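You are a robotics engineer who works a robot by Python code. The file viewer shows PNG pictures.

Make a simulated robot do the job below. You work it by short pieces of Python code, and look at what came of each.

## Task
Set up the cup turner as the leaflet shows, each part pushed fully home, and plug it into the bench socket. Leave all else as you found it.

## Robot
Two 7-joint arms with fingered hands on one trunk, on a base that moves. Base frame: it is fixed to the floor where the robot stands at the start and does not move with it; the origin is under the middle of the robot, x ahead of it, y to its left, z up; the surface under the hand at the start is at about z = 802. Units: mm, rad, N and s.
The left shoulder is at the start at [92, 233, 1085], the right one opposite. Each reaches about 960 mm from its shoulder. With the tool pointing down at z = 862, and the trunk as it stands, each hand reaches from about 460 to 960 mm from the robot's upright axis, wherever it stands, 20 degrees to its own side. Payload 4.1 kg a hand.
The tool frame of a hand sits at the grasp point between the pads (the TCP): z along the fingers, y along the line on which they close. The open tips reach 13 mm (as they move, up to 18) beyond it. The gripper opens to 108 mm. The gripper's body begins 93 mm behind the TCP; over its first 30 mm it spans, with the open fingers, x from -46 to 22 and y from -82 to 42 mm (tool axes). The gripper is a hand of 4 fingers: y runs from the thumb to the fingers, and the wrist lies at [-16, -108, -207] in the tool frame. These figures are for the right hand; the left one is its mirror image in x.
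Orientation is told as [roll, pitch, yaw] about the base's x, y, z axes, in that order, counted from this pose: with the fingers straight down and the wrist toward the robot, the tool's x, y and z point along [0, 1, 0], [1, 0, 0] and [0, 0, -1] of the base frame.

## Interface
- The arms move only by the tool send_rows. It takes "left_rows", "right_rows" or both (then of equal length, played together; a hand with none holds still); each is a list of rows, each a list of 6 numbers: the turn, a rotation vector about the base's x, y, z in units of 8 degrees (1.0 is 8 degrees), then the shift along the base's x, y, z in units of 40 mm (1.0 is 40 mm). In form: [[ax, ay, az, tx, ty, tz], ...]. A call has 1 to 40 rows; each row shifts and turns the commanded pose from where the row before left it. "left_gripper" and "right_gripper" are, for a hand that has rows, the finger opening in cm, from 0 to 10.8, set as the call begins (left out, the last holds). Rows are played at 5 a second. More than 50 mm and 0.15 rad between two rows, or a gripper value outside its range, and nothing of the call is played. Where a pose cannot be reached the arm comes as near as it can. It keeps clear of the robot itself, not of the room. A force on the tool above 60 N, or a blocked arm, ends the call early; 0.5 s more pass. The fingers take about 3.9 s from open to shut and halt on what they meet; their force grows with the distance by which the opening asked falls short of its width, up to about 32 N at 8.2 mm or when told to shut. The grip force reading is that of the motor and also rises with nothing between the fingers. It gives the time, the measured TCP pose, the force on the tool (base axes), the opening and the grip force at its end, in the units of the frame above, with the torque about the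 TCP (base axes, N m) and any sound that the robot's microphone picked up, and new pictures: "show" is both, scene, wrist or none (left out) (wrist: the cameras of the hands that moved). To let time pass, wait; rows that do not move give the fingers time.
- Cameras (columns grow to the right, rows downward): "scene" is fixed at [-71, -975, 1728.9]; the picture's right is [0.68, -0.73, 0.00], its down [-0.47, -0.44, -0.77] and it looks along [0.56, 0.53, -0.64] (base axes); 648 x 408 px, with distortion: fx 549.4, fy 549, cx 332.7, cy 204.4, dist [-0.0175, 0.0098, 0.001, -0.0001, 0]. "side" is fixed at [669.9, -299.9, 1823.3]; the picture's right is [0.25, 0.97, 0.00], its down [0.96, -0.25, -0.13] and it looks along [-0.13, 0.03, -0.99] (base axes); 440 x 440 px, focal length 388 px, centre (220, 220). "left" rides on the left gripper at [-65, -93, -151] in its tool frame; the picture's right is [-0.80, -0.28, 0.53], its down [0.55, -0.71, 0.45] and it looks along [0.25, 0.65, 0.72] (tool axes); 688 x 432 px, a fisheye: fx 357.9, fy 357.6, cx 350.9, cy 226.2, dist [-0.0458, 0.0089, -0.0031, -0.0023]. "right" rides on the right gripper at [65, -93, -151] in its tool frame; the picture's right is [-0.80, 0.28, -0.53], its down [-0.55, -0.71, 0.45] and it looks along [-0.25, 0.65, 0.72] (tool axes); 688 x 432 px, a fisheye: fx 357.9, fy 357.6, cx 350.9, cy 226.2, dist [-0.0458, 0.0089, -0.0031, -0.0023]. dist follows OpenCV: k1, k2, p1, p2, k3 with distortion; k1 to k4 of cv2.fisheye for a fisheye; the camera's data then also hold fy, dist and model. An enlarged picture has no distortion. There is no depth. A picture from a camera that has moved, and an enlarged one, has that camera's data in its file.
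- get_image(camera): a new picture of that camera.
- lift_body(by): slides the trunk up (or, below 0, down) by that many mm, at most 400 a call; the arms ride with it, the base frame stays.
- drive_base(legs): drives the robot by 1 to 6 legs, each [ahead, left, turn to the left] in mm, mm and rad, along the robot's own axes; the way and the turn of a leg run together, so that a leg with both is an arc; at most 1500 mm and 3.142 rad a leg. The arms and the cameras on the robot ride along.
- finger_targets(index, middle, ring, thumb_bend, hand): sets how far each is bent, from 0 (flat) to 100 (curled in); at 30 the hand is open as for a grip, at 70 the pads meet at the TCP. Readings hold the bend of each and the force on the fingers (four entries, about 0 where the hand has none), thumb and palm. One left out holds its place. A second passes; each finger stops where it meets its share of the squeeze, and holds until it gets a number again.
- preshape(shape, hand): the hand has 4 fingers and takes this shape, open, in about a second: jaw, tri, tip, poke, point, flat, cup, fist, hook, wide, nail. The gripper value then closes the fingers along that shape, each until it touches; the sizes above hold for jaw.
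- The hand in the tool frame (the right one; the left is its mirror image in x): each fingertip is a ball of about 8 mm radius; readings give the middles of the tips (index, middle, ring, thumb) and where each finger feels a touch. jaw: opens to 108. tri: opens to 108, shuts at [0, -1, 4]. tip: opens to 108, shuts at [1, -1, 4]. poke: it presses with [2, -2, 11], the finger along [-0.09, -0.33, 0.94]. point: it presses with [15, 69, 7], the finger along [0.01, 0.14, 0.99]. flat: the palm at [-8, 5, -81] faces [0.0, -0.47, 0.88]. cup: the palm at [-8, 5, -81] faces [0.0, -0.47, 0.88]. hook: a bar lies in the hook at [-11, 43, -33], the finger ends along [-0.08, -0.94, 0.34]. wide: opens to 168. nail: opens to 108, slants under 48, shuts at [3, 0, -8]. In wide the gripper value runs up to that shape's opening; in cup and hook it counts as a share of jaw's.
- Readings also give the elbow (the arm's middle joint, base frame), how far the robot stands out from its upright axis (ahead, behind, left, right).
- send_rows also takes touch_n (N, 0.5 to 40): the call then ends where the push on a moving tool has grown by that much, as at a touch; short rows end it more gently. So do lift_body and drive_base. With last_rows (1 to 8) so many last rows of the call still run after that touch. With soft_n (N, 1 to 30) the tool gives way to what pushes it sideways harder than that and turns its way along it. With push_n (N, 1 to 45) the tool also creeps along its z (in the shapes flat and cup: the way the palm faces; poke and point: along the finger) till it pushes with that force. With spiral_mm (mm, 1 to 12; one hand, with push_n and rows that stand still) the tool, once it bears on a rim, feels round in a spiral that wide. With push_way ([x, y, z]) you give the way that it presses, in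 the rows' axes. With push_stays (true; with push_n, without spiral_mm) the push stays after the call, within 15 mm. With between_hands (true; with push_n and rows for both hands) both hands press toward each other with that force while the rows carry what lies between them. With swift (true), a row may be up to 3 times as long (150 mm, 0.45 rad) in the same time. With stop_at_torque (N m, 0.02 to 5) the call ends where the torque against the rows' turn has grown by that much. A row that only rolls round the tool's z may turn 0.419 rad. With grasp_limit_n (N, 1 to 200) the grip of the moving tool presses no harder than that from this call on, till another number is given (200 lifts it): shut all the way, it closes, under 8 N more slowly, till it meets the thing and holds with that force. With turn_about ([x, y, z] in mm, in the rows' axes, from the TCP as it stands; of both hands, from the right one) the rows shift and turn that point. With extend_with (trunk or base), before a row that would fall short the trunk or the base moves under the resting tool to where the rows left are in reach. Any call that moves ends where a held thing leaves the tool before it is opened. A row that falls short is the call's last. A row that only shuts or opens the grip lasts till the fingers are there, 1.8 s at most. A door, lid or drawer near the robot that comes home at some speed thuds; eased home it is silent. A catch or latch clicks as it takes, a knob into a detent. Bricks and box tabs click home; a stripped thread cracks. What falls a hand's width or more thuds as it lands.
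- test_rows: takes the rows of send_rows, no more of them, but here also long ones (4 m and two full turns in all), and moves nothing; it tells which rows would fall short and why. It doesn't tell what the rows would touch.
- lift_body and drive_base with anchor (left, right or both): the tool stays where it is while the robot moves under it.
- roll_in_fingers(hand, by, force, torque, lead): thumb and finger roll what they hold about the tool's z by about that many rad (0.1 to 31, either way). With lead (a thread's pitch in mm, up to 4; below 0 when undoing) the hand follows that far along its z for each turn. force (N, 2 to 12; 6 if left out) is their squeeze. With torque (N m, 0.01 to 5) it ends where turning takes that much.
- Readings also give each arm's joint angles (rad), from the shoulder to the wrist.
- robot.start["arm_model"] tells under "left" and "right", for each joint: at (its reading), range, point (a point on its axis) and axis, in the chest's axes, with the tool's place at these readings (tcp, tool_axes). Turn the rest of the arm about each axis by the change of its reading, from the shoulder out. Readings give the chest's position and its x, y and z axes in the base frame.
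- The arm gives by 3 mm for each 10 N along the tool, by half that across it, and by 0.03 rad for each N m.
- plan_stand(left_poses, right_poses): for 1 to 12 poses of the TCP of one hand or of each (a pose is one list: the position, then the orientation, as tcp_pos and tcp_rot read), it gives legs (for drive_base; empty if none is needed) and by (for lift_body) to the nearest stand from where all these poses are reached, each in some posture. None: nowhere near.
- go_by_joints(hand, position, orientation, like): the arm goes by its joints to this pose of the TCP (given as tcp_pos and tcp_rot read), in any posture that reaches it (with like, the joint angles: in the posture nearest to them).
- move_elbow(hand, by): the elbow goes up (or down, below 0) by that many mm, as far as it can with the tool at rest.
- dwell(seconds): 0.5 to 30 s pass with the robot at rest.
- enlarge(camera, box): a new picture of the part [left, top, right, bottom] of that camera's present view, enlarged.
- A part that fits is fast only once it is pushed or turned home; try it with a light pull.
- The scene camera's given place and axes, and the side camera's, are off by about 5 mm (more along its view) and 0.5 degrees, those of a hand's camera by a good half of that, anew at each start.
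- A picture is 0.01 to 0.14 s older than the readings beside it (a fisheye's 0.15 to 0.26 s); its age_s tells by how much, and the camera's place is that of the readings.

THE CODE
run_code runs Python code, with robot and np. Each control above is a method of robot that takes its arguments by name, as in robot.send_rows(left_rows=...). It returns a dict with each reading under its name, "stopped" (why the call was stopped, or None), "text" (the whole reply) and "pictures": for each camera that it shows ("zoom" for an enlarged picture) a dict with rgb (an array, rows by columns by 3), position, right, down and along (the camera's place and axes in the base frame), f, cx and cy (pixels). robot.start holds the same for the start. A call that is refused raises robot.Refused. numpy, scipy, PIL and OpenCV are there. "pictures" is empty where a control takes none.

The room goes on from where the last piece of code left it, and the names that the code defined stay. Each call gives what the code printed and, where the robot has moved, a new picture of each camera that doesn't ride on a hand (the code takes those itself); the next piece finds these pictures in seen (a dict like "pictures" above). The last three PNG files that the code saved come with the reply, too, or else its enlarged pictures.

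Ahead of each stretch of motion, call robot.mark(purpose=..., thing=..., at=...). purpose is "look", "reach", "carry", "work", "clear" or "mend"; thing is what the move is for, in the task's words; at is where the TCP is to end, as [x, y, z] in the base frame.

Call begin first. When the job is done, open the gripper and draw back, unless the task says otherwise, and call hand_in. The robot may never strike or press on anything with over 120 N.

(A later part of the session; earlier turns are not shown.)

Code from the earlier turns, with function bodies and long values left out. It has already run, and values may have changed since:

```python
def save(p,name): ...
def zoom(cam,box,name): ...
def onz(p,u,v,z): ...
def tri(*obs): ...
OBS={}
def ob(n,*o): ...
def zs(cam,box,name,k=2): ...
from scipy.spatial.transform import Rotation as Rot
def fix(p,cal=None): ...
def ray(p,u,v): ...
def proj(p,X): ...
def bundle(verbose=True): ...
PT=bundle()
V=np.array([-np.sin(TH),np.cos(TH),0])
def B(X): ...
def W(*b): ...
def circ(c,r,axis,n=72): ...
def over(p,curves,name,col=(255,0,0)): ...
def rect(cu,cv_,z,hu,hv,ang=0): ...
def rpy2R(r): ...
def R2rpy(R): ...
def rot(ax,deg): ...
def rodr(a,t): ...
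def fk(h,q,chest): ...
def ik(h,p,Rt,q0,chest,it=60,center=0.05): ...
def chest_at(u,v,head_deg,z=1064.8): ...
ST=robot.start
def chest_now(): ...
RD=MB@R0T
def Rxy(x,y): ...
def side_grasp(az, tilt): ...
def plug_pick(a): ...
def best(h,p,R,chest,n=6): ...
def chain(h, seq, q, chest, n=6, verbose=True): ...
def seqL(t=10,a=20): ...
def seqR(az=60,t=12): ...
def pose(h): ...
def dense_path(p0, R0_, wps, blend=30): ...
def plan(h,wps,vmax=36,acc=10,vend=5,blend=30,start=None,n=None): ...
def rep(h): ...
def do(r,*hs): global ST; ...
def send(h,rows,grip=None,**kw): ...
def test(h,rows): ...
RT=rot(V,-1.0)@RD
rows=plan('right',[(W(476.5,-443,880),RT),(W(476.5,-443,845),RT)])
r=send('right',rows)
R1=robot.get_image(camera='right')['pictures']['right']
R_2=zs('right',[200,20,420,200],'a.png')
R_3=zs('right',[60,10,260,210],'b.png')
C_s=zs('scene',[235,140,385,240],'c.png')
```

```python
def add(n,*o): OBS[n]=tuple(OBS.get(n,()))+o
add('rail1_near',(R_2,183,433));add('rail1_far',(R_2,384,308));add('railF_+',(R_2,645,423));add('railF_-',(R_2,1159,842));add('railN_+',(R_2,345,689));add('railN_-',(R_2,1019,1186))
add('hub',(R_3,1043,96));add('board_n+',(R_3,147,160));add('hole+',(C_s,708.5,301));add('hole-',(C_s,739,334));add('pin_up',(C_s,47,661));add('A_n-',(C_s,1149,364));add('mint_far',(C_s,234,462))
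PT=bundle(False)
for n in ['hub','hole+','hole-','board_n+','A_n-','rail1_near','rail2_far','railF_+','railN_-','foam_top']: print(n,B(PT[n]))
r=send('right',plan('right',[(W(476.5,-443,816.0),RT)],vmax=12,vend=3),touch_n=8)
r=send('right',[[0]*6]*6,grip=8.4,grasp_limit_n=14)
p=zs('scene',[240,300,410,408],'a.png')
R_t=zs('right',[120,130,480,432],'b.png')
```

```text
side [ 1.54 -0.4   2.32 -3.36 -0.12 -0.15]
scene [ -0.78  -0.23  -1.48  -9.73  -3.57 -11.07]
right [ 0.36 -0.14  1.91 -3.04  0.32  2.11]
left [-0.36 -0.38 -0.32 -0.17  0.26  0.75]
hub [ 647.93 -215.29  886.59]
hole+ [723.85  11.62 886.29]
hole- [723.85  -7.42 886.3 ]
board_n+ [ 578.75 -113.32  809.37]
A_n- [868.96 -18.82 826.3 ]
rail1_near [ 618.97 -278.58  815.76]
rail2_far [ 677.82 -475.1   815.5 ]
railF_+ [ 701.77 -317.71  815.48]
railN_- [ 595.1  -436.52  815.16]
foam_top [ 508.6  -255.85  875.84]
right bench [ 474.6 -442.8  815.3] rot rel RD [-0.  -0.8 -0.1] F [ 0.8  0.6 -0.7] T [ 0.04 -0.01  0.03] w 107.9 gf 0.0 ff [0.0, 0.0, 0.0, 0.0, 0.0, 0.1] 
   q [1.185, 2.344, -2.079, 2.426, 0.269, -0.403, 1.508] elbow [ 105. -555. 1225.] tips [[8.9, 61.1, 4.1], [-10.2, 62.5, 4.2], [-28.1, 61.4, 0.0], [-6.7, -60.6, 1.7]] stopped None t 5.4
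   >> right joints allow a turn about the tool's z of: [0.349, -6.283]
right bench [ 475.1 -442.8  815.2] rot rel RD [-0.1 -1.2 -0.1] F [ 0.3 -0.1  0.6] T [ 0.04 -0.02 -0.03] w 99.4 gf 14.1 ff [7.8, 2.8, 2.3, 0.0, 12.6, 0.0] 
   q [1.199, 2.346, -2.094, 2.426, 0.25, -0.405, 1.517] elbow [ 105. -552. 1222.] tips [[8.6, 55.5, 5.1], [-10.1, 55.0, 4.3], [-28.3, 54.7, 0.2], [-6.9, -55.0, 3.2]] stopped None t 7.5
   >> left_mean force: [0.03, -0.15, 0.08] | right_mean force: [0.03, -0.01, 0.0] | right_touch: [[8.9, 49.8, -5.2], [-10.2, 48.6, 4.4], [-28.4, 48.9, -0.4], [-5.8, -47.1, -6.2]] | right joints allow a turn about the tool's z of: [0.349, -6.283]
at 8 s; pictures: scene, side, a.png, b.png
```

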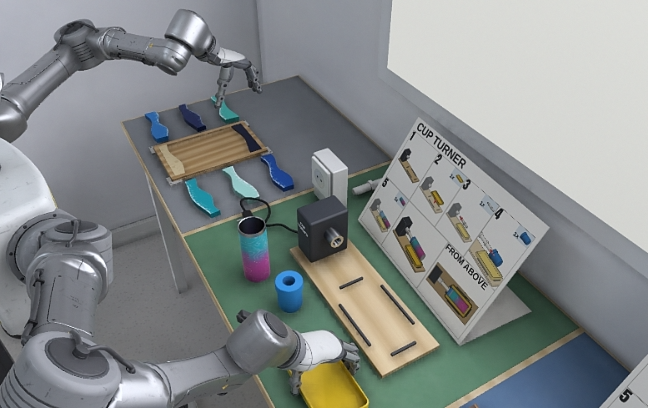

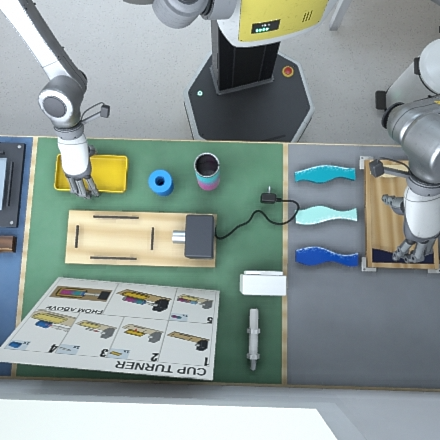

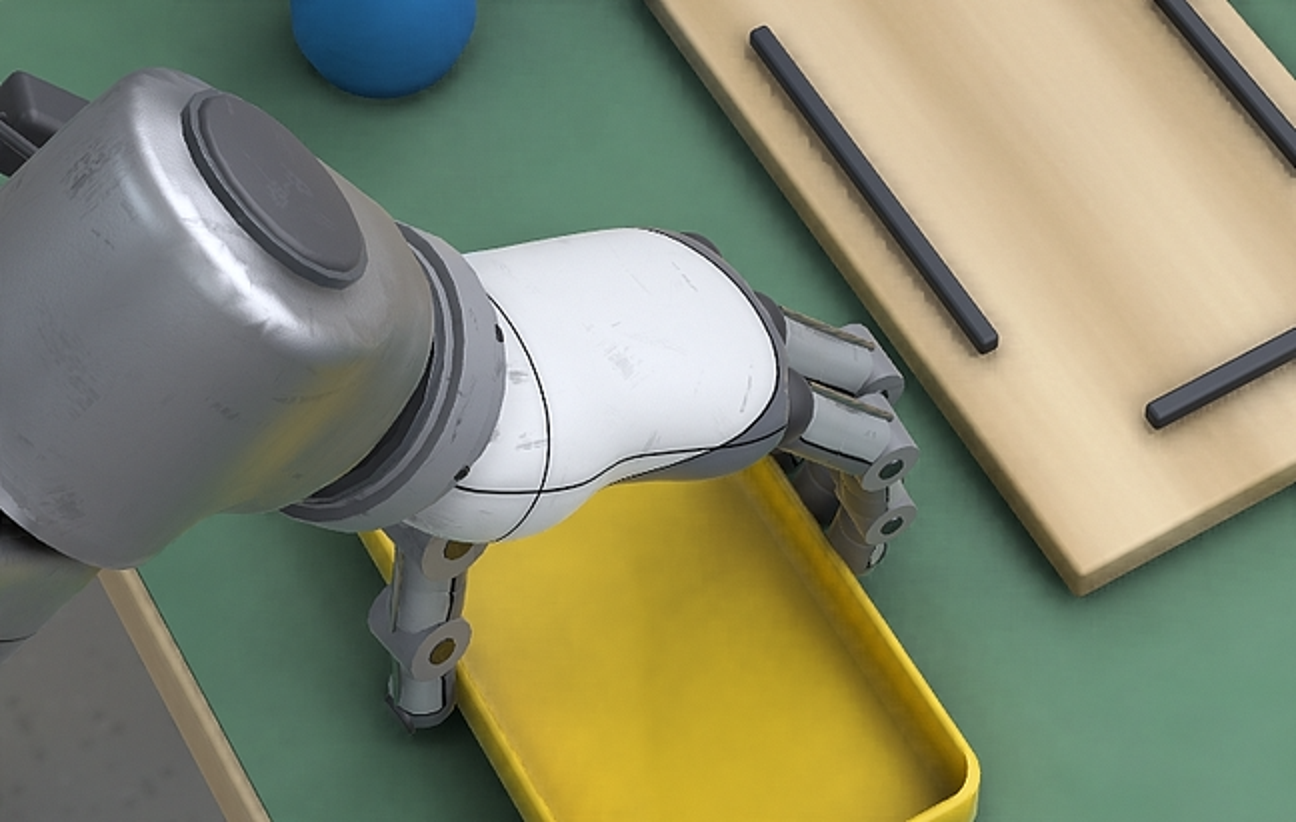

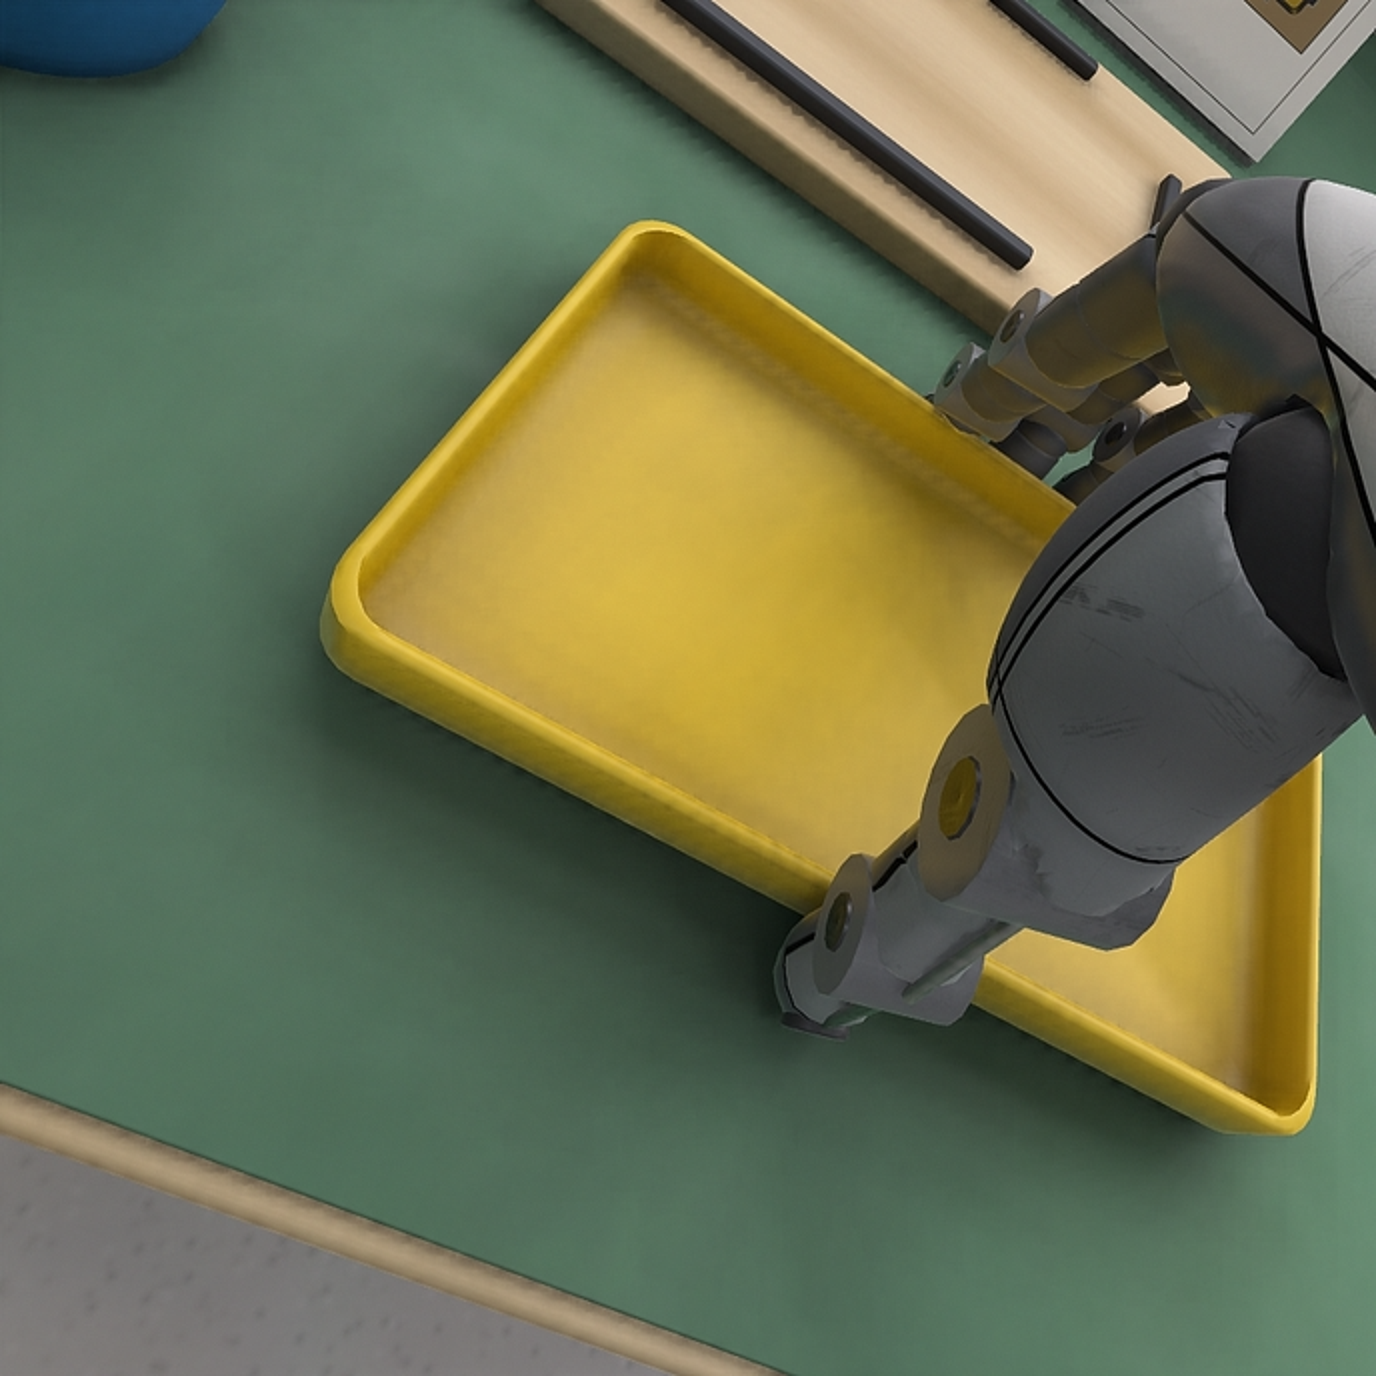

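```python
robot.mark(purpose='carry',thing='drip tray',at=W(647.3,-369.5,828).round(1).tolist())
r=send('right',plan('right',[(W(476,-443,862),RT),(W(647.3,-369.5,862),RT),(W(647.3,-369.5,840),RT)],vmax=28,acc=7,vend=4,blend=22))
pT=B(pose('right')[0])
S_t=zs('side',[55,185,165,295],'a.png',3)
R_t=zs('right',[120,130,480,432],'b.png')
cur=[rect(648.4,-376.9,817.3+pT[2]-815.2,48,93.3)]
over(S_t,cur,'a.png');over(R_t,cur,'b.png')
```

```text
right bench [ 648.3 -369.2  841.1] rot rel RD [-0.1 -1.   0. ] F [-0.6 -0.2 -1. ] T [ 0.04 -0.02  0.03] w 99.2 gf 14.3 ff [7.0, 2.8, 2.1, 0.0, 12.2, 0.0] 
   q [0.958, 1.915, -1.428, 2.215, 0.784, -0.684, 1.356] elbow [ 266. -553. 1183.] tips [[8.6, 55.5, 5.1], [-8.7, 55.1, 4.4], [-27.2, 54.9, -0.2], [-6.9, -55.0, 3.2]] stopped None t 10.8
   >> right_touch: [[8.7, 50.3, -4.8], [-8.1, 48.8, 4.6], [-26.9, 49.2, -0.2], [-5.5, -49.7, -3.2]] | right joints allow a turn about the tool's z of: [1.92, -0.349]
at 11 s; pictures: scene, side, a.png, b.png
```

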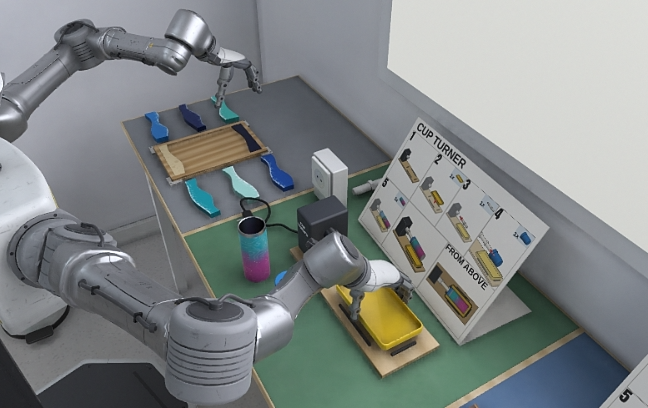

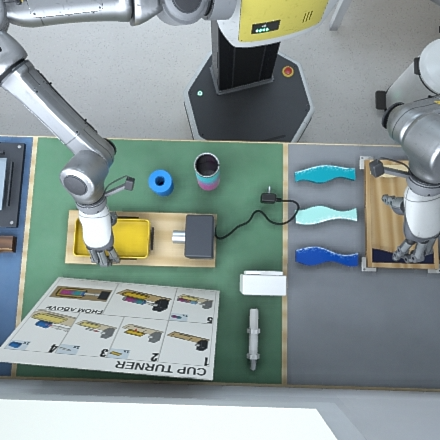

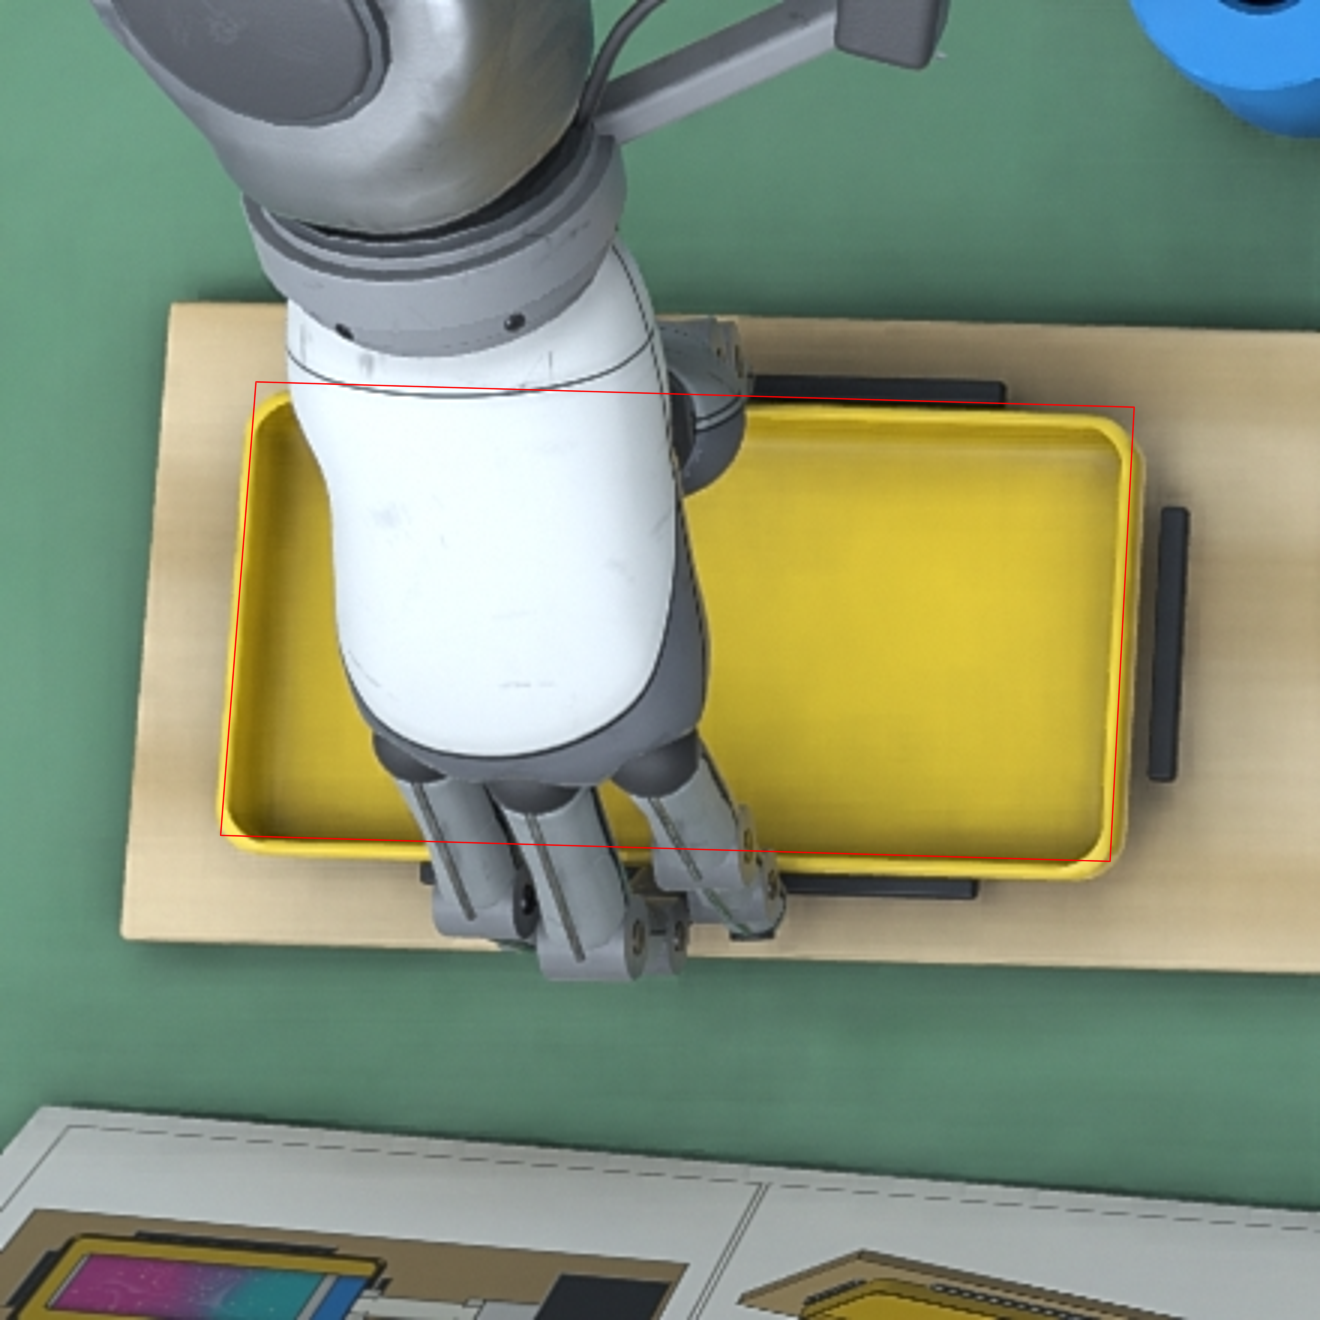

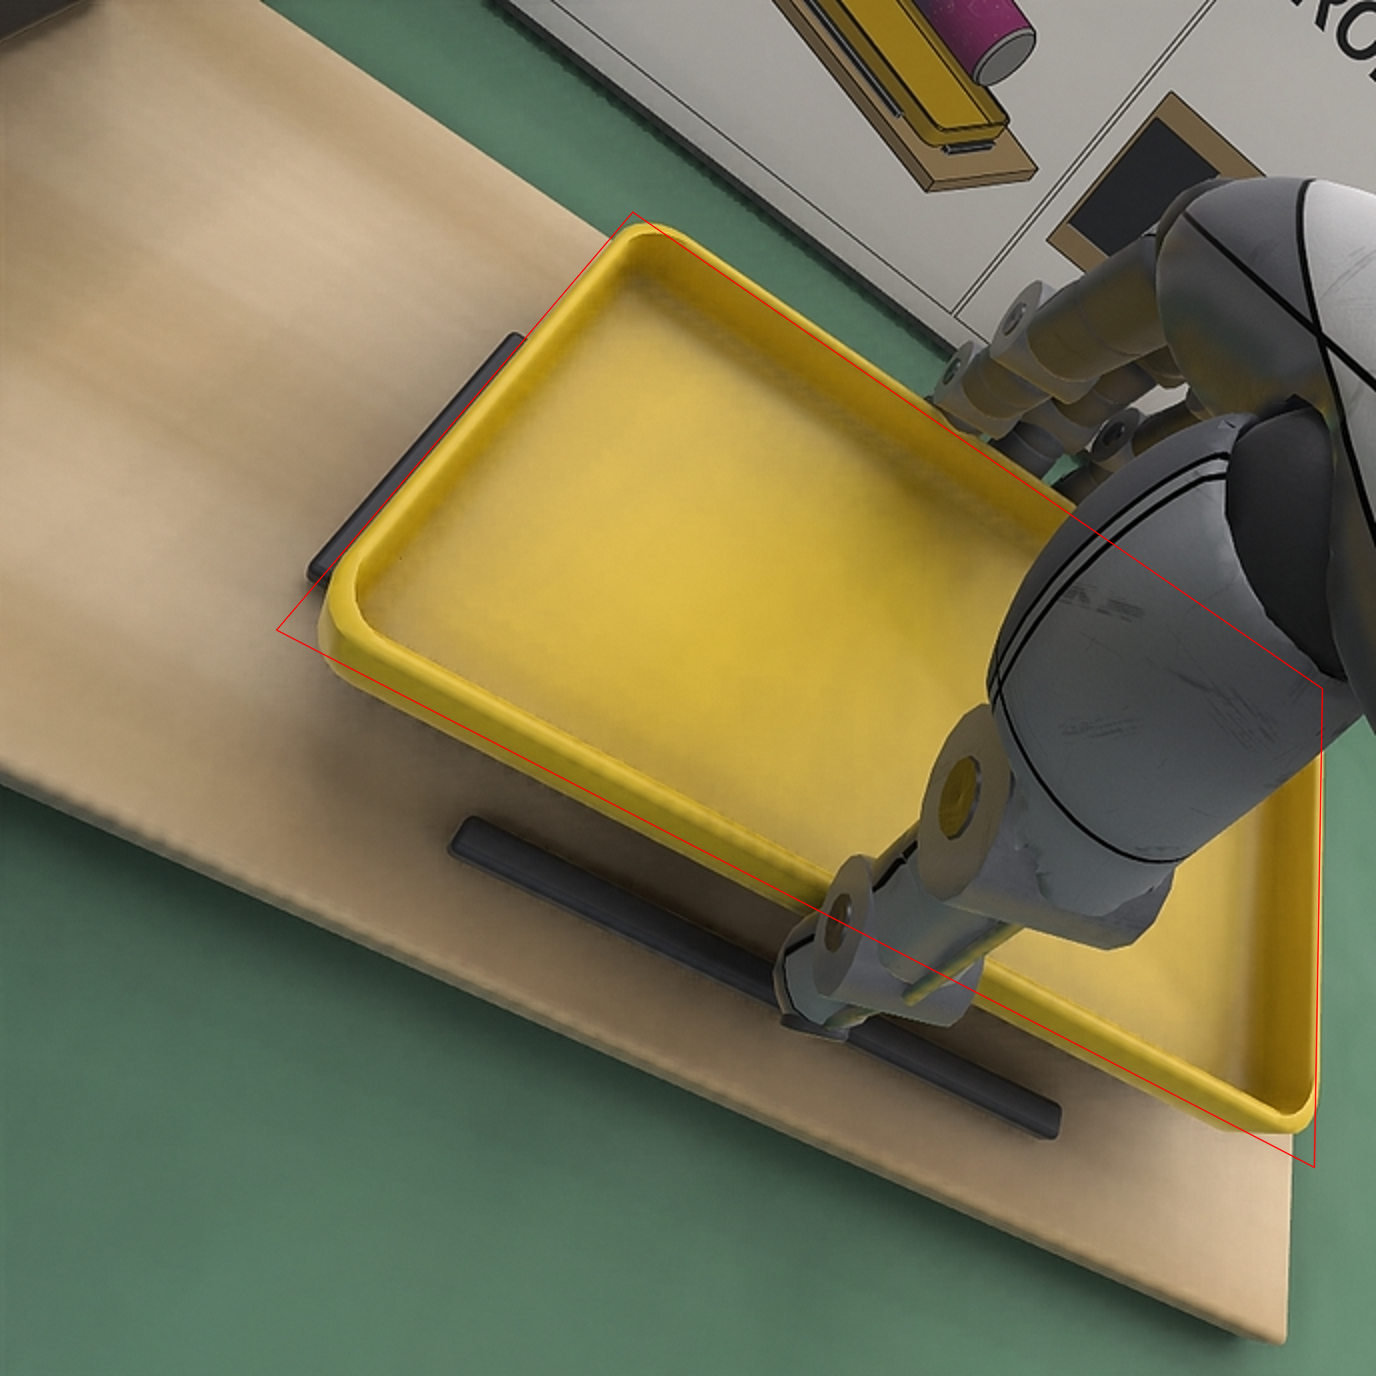

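```python
def srow(du,dv,dz,rv=(0,0,0)): return list(W(*rv)/8)+list(W(du,dv,dz)/40)
r=send('right',[srow(-1.1,0.2,-4),srow(0,0,-3),srow(0,0,-2.5)]+[srow(0,0,-1.3)]*6,touch_n=4)
pT=B(pose('right')[0])
R_t=zs('right',[120,130,480,432],'b.png')
p=zs('scene',[310,265,450,385],'a.png')
```

```text
right bench [ 646.9 -368.9  830.8] rot rel RD [ 0. -1.  0.] F [0.  0.2 1.7] T [0.05 0.07 0.02] w 99.3 gf 14.3 ff [6.5, 3.7, 2.1, 0.0, 13.1, 0.1] 
   q [0.935, 1.904, -1.436, 2.21, 0.737, -0.67, 1.393] elbow [ 267. -548. 1179.] tips [[8.6, 55.5, 5.1], [-8.7, 55.1, 4.4], [-26.9, 55.2, 0.8], [-6.9, -55.0, 3.2]] stopped stopped in row 7 (right hand): the force on the tool changed by as much as was asked; the commanded pose now lies on the row's line, as far along as the tool got t 12.7
   >> right_touch: [[9.9, 50.3, -5.4], [-9.3, 50.4, 5.9], [-27.3, 48.9, 0.3], [-5.6, -49.5, -3.5]] | right joints allow a turn about the tool's z of: [1.92, -0.349] | stopped in row 7 (right hand): the force on the tool changed by as much as was asked; the commanded pose now lies on the row's line, as far along as the tool got
at 13 s; pictures: scene, side, b.png, a.png
```

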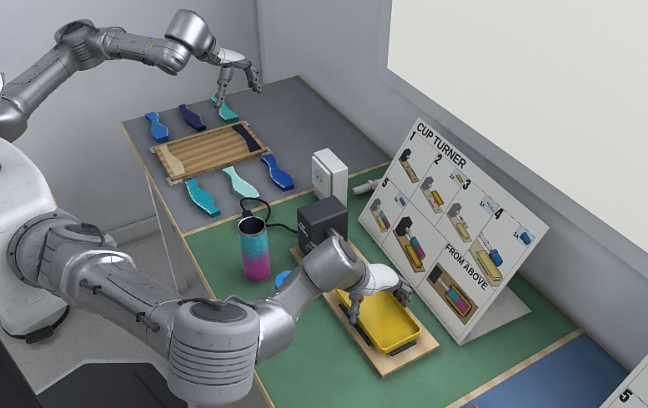

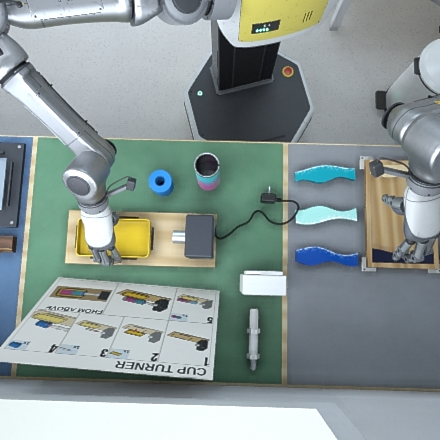

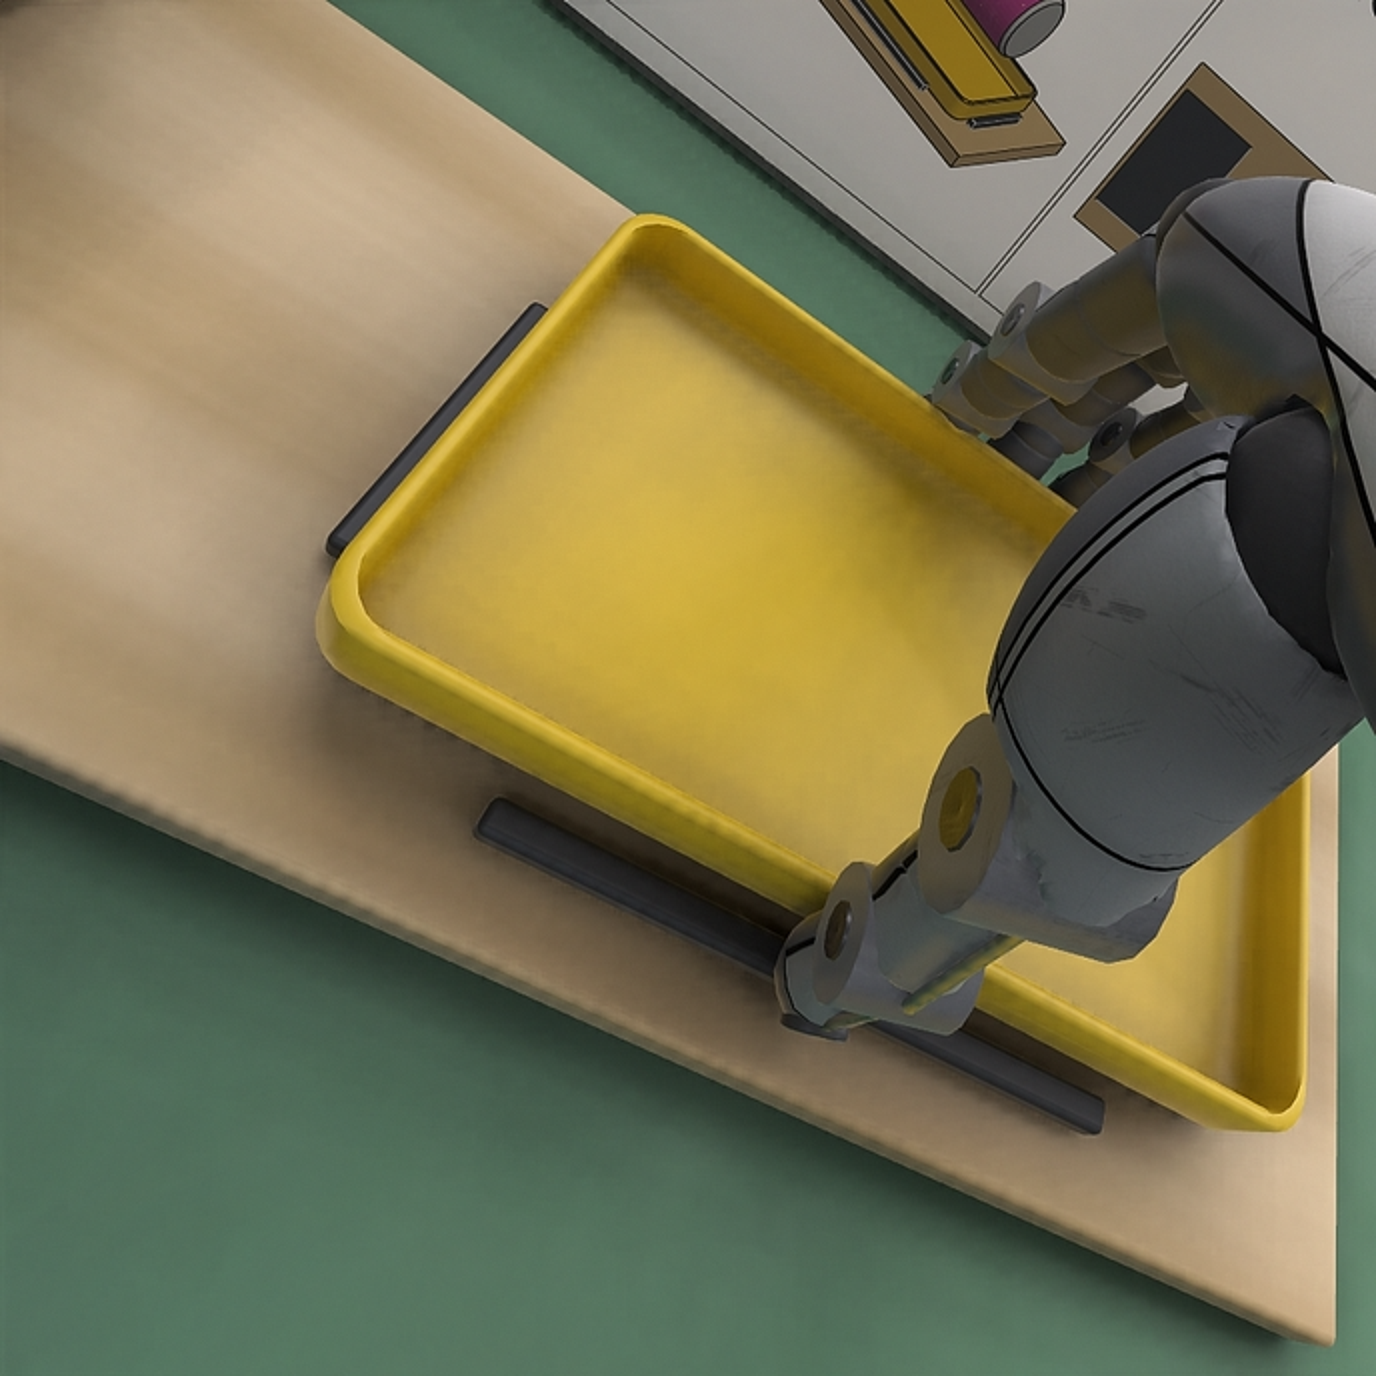

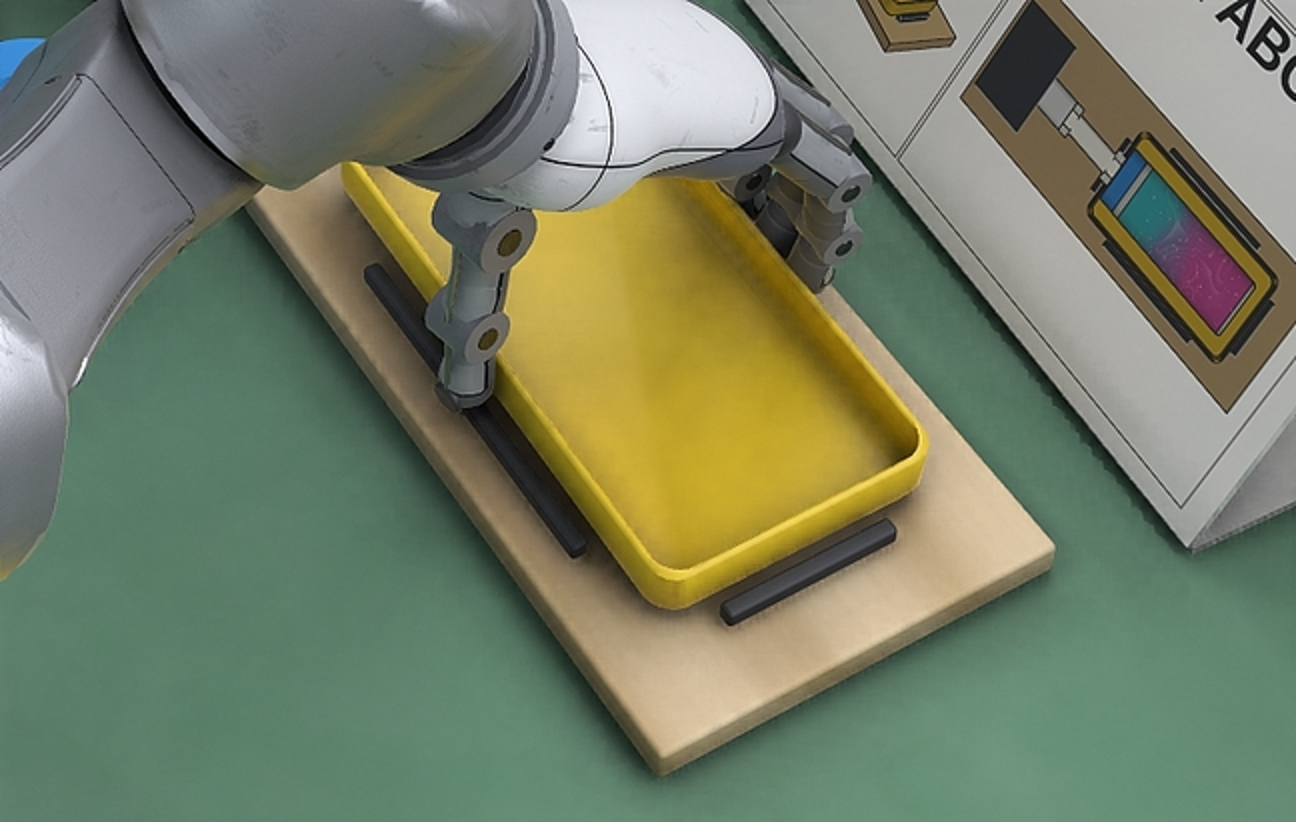

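```python
S_t=zs('side',[55,185,165,295],'a.png',3)
cur=[rect(648.4,-376.9,833,48,93.3),rect(648.4,-376.9,815.6,50.2,95.3)]
over(S_t,cur,'a.png');over(R_t,cur,'b.png');over(p,cur,'c.png')
```

```text
at 13 s; pictures: a.png, b.png, c.png
```

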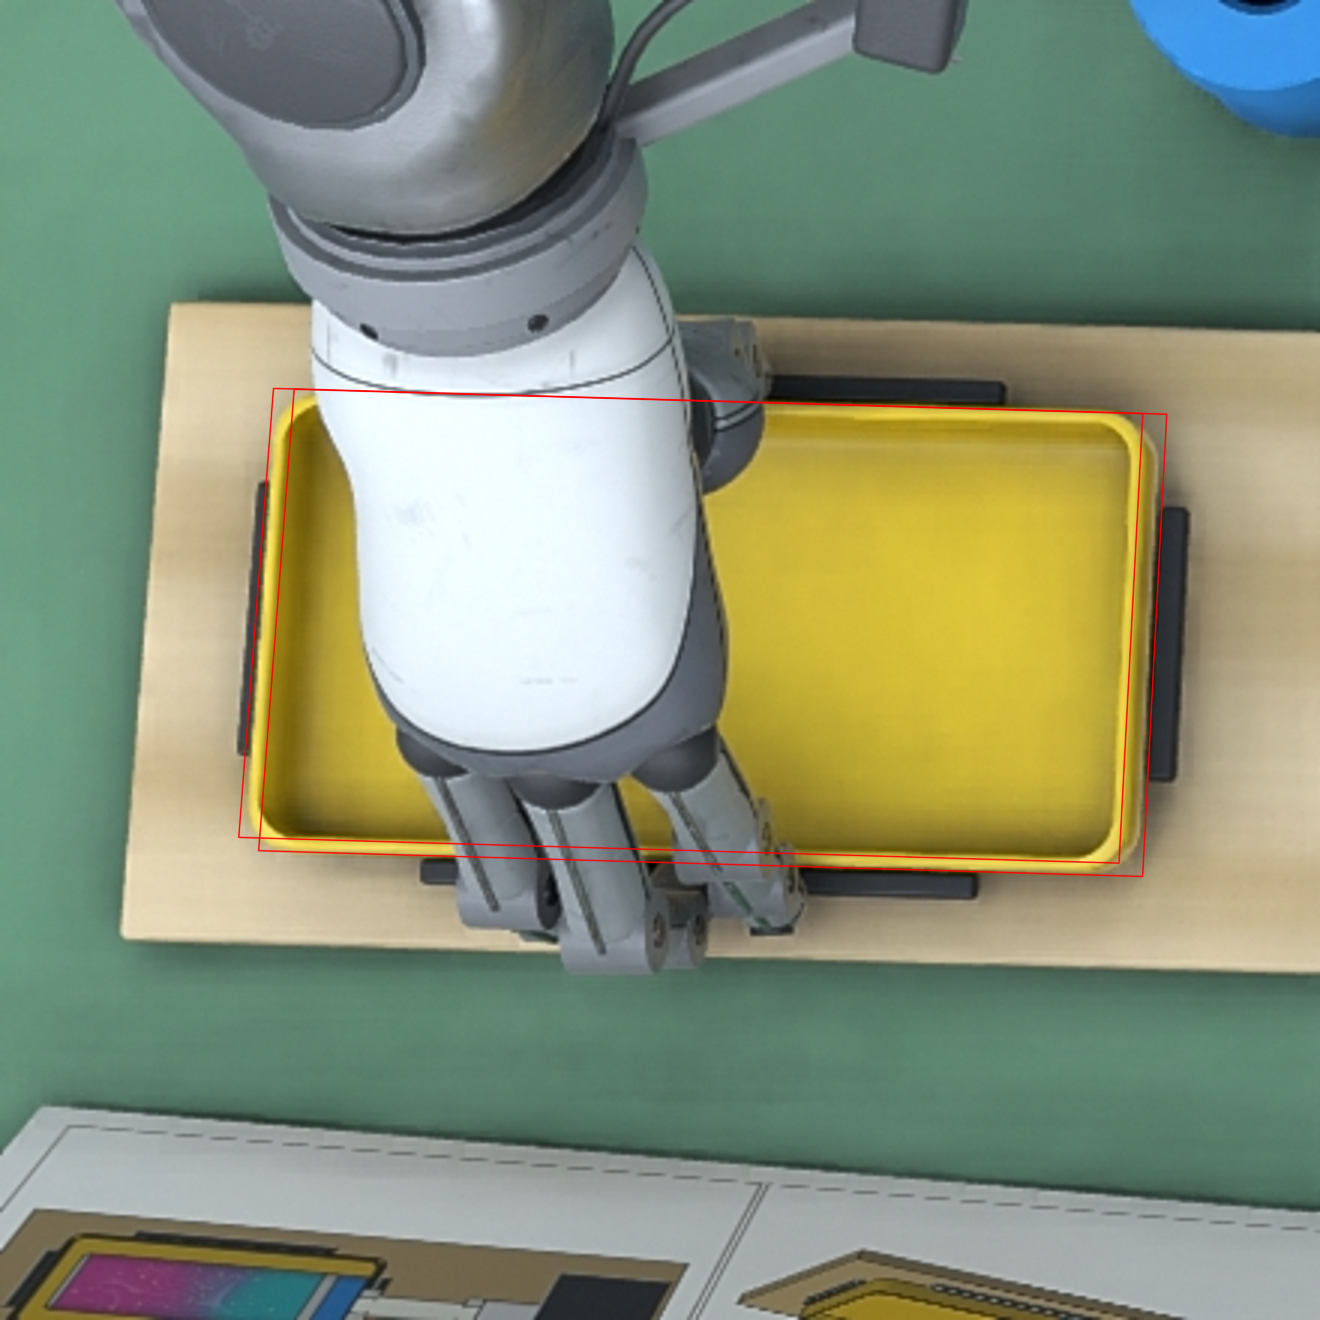

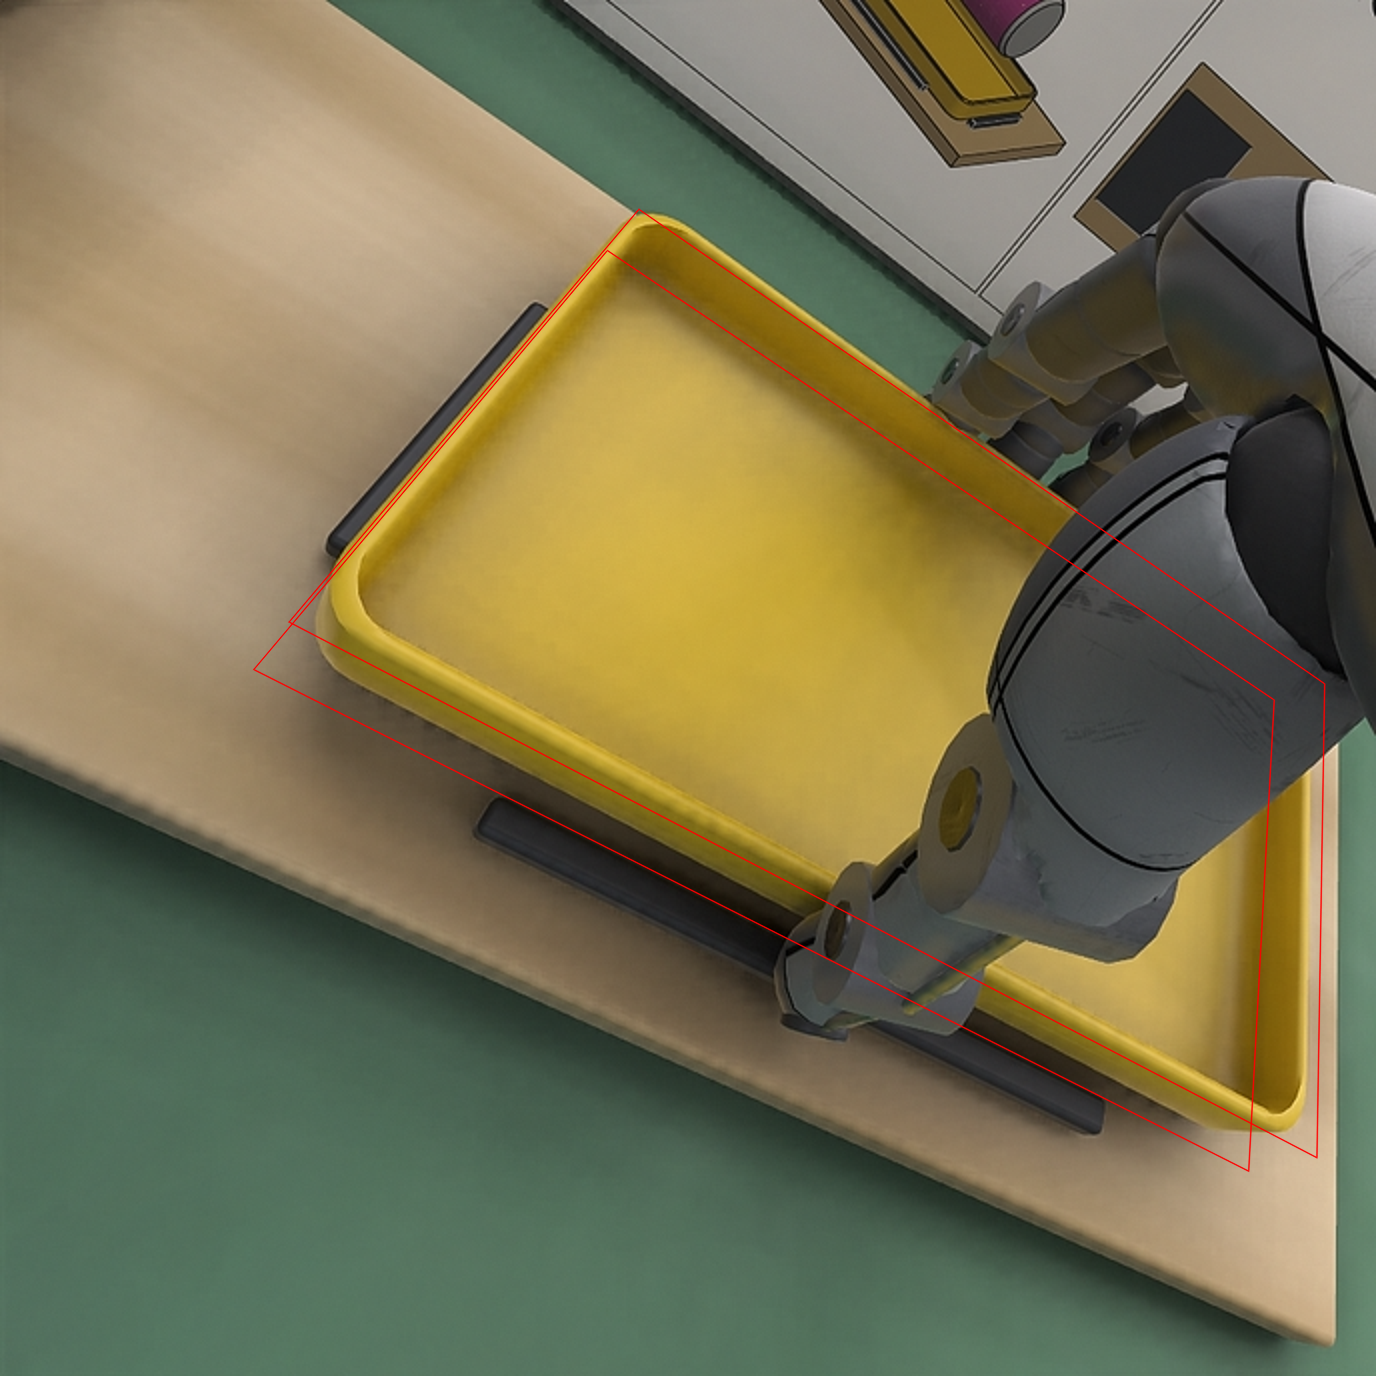

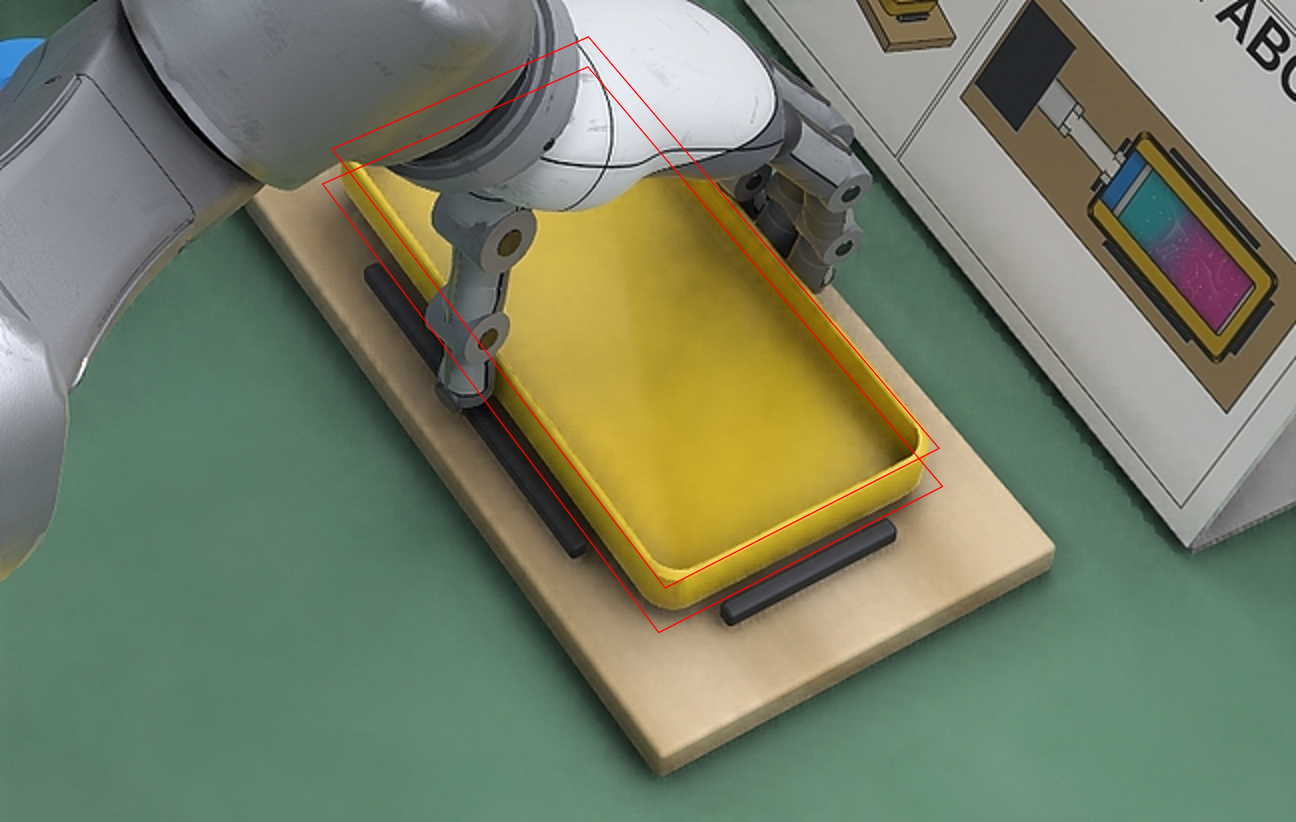

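```python
robot.mark(purpose='clear',thing='drip tray',at=W(610,-370,950).round(1).tolist())
p0,Rc=pose('right')
rows=[srow(0,-0.4,0),srow(0,0,0),srow(0,0,0),srow(0,0,0)]+plan('right',[(p0+[0,0,50],Rc),(W(610,-370,950),RD)],acc=7)
r=send('right',rows,grip=10.8)
R_t=zs('right',[120,130,480,432],'b.png')
p=zs('scene',[310,265,450,385],'a.png')
cur=[rect(648.4,-376.9,828,48,93.3)]
over(R_t,cur,'b.png');over(p,cur,'a.png')
```

```text
right bench [ 609.6 -370.7  949.5] rot rel RD [ 0.1 -0.1  0.1] F [-0.8 -0.4 -0.7] T [ 0.02 -0.03 -0.03] w 103.2 gf 0.2 ff [0.1, 0.1, 0.1, 0.0, 0.0, 0.0] 
   q [1.079, 2.105, -1.236, 2.339, 1.213, -0.834, 1.091] elbow [ 205. -552. 1225.] tips [[7.6, 61.0, 3.5], [-9.2, 62.1, 4.0], [-28.2, 62.4, 1.3], [-7.3, -61.6, 1.8]] stopped None t 16.5
   >> right joints allow a turn about the tool's z of: [1.92, -3.84]
at 16 s; pictures: scene, side, b.png, a.png
```

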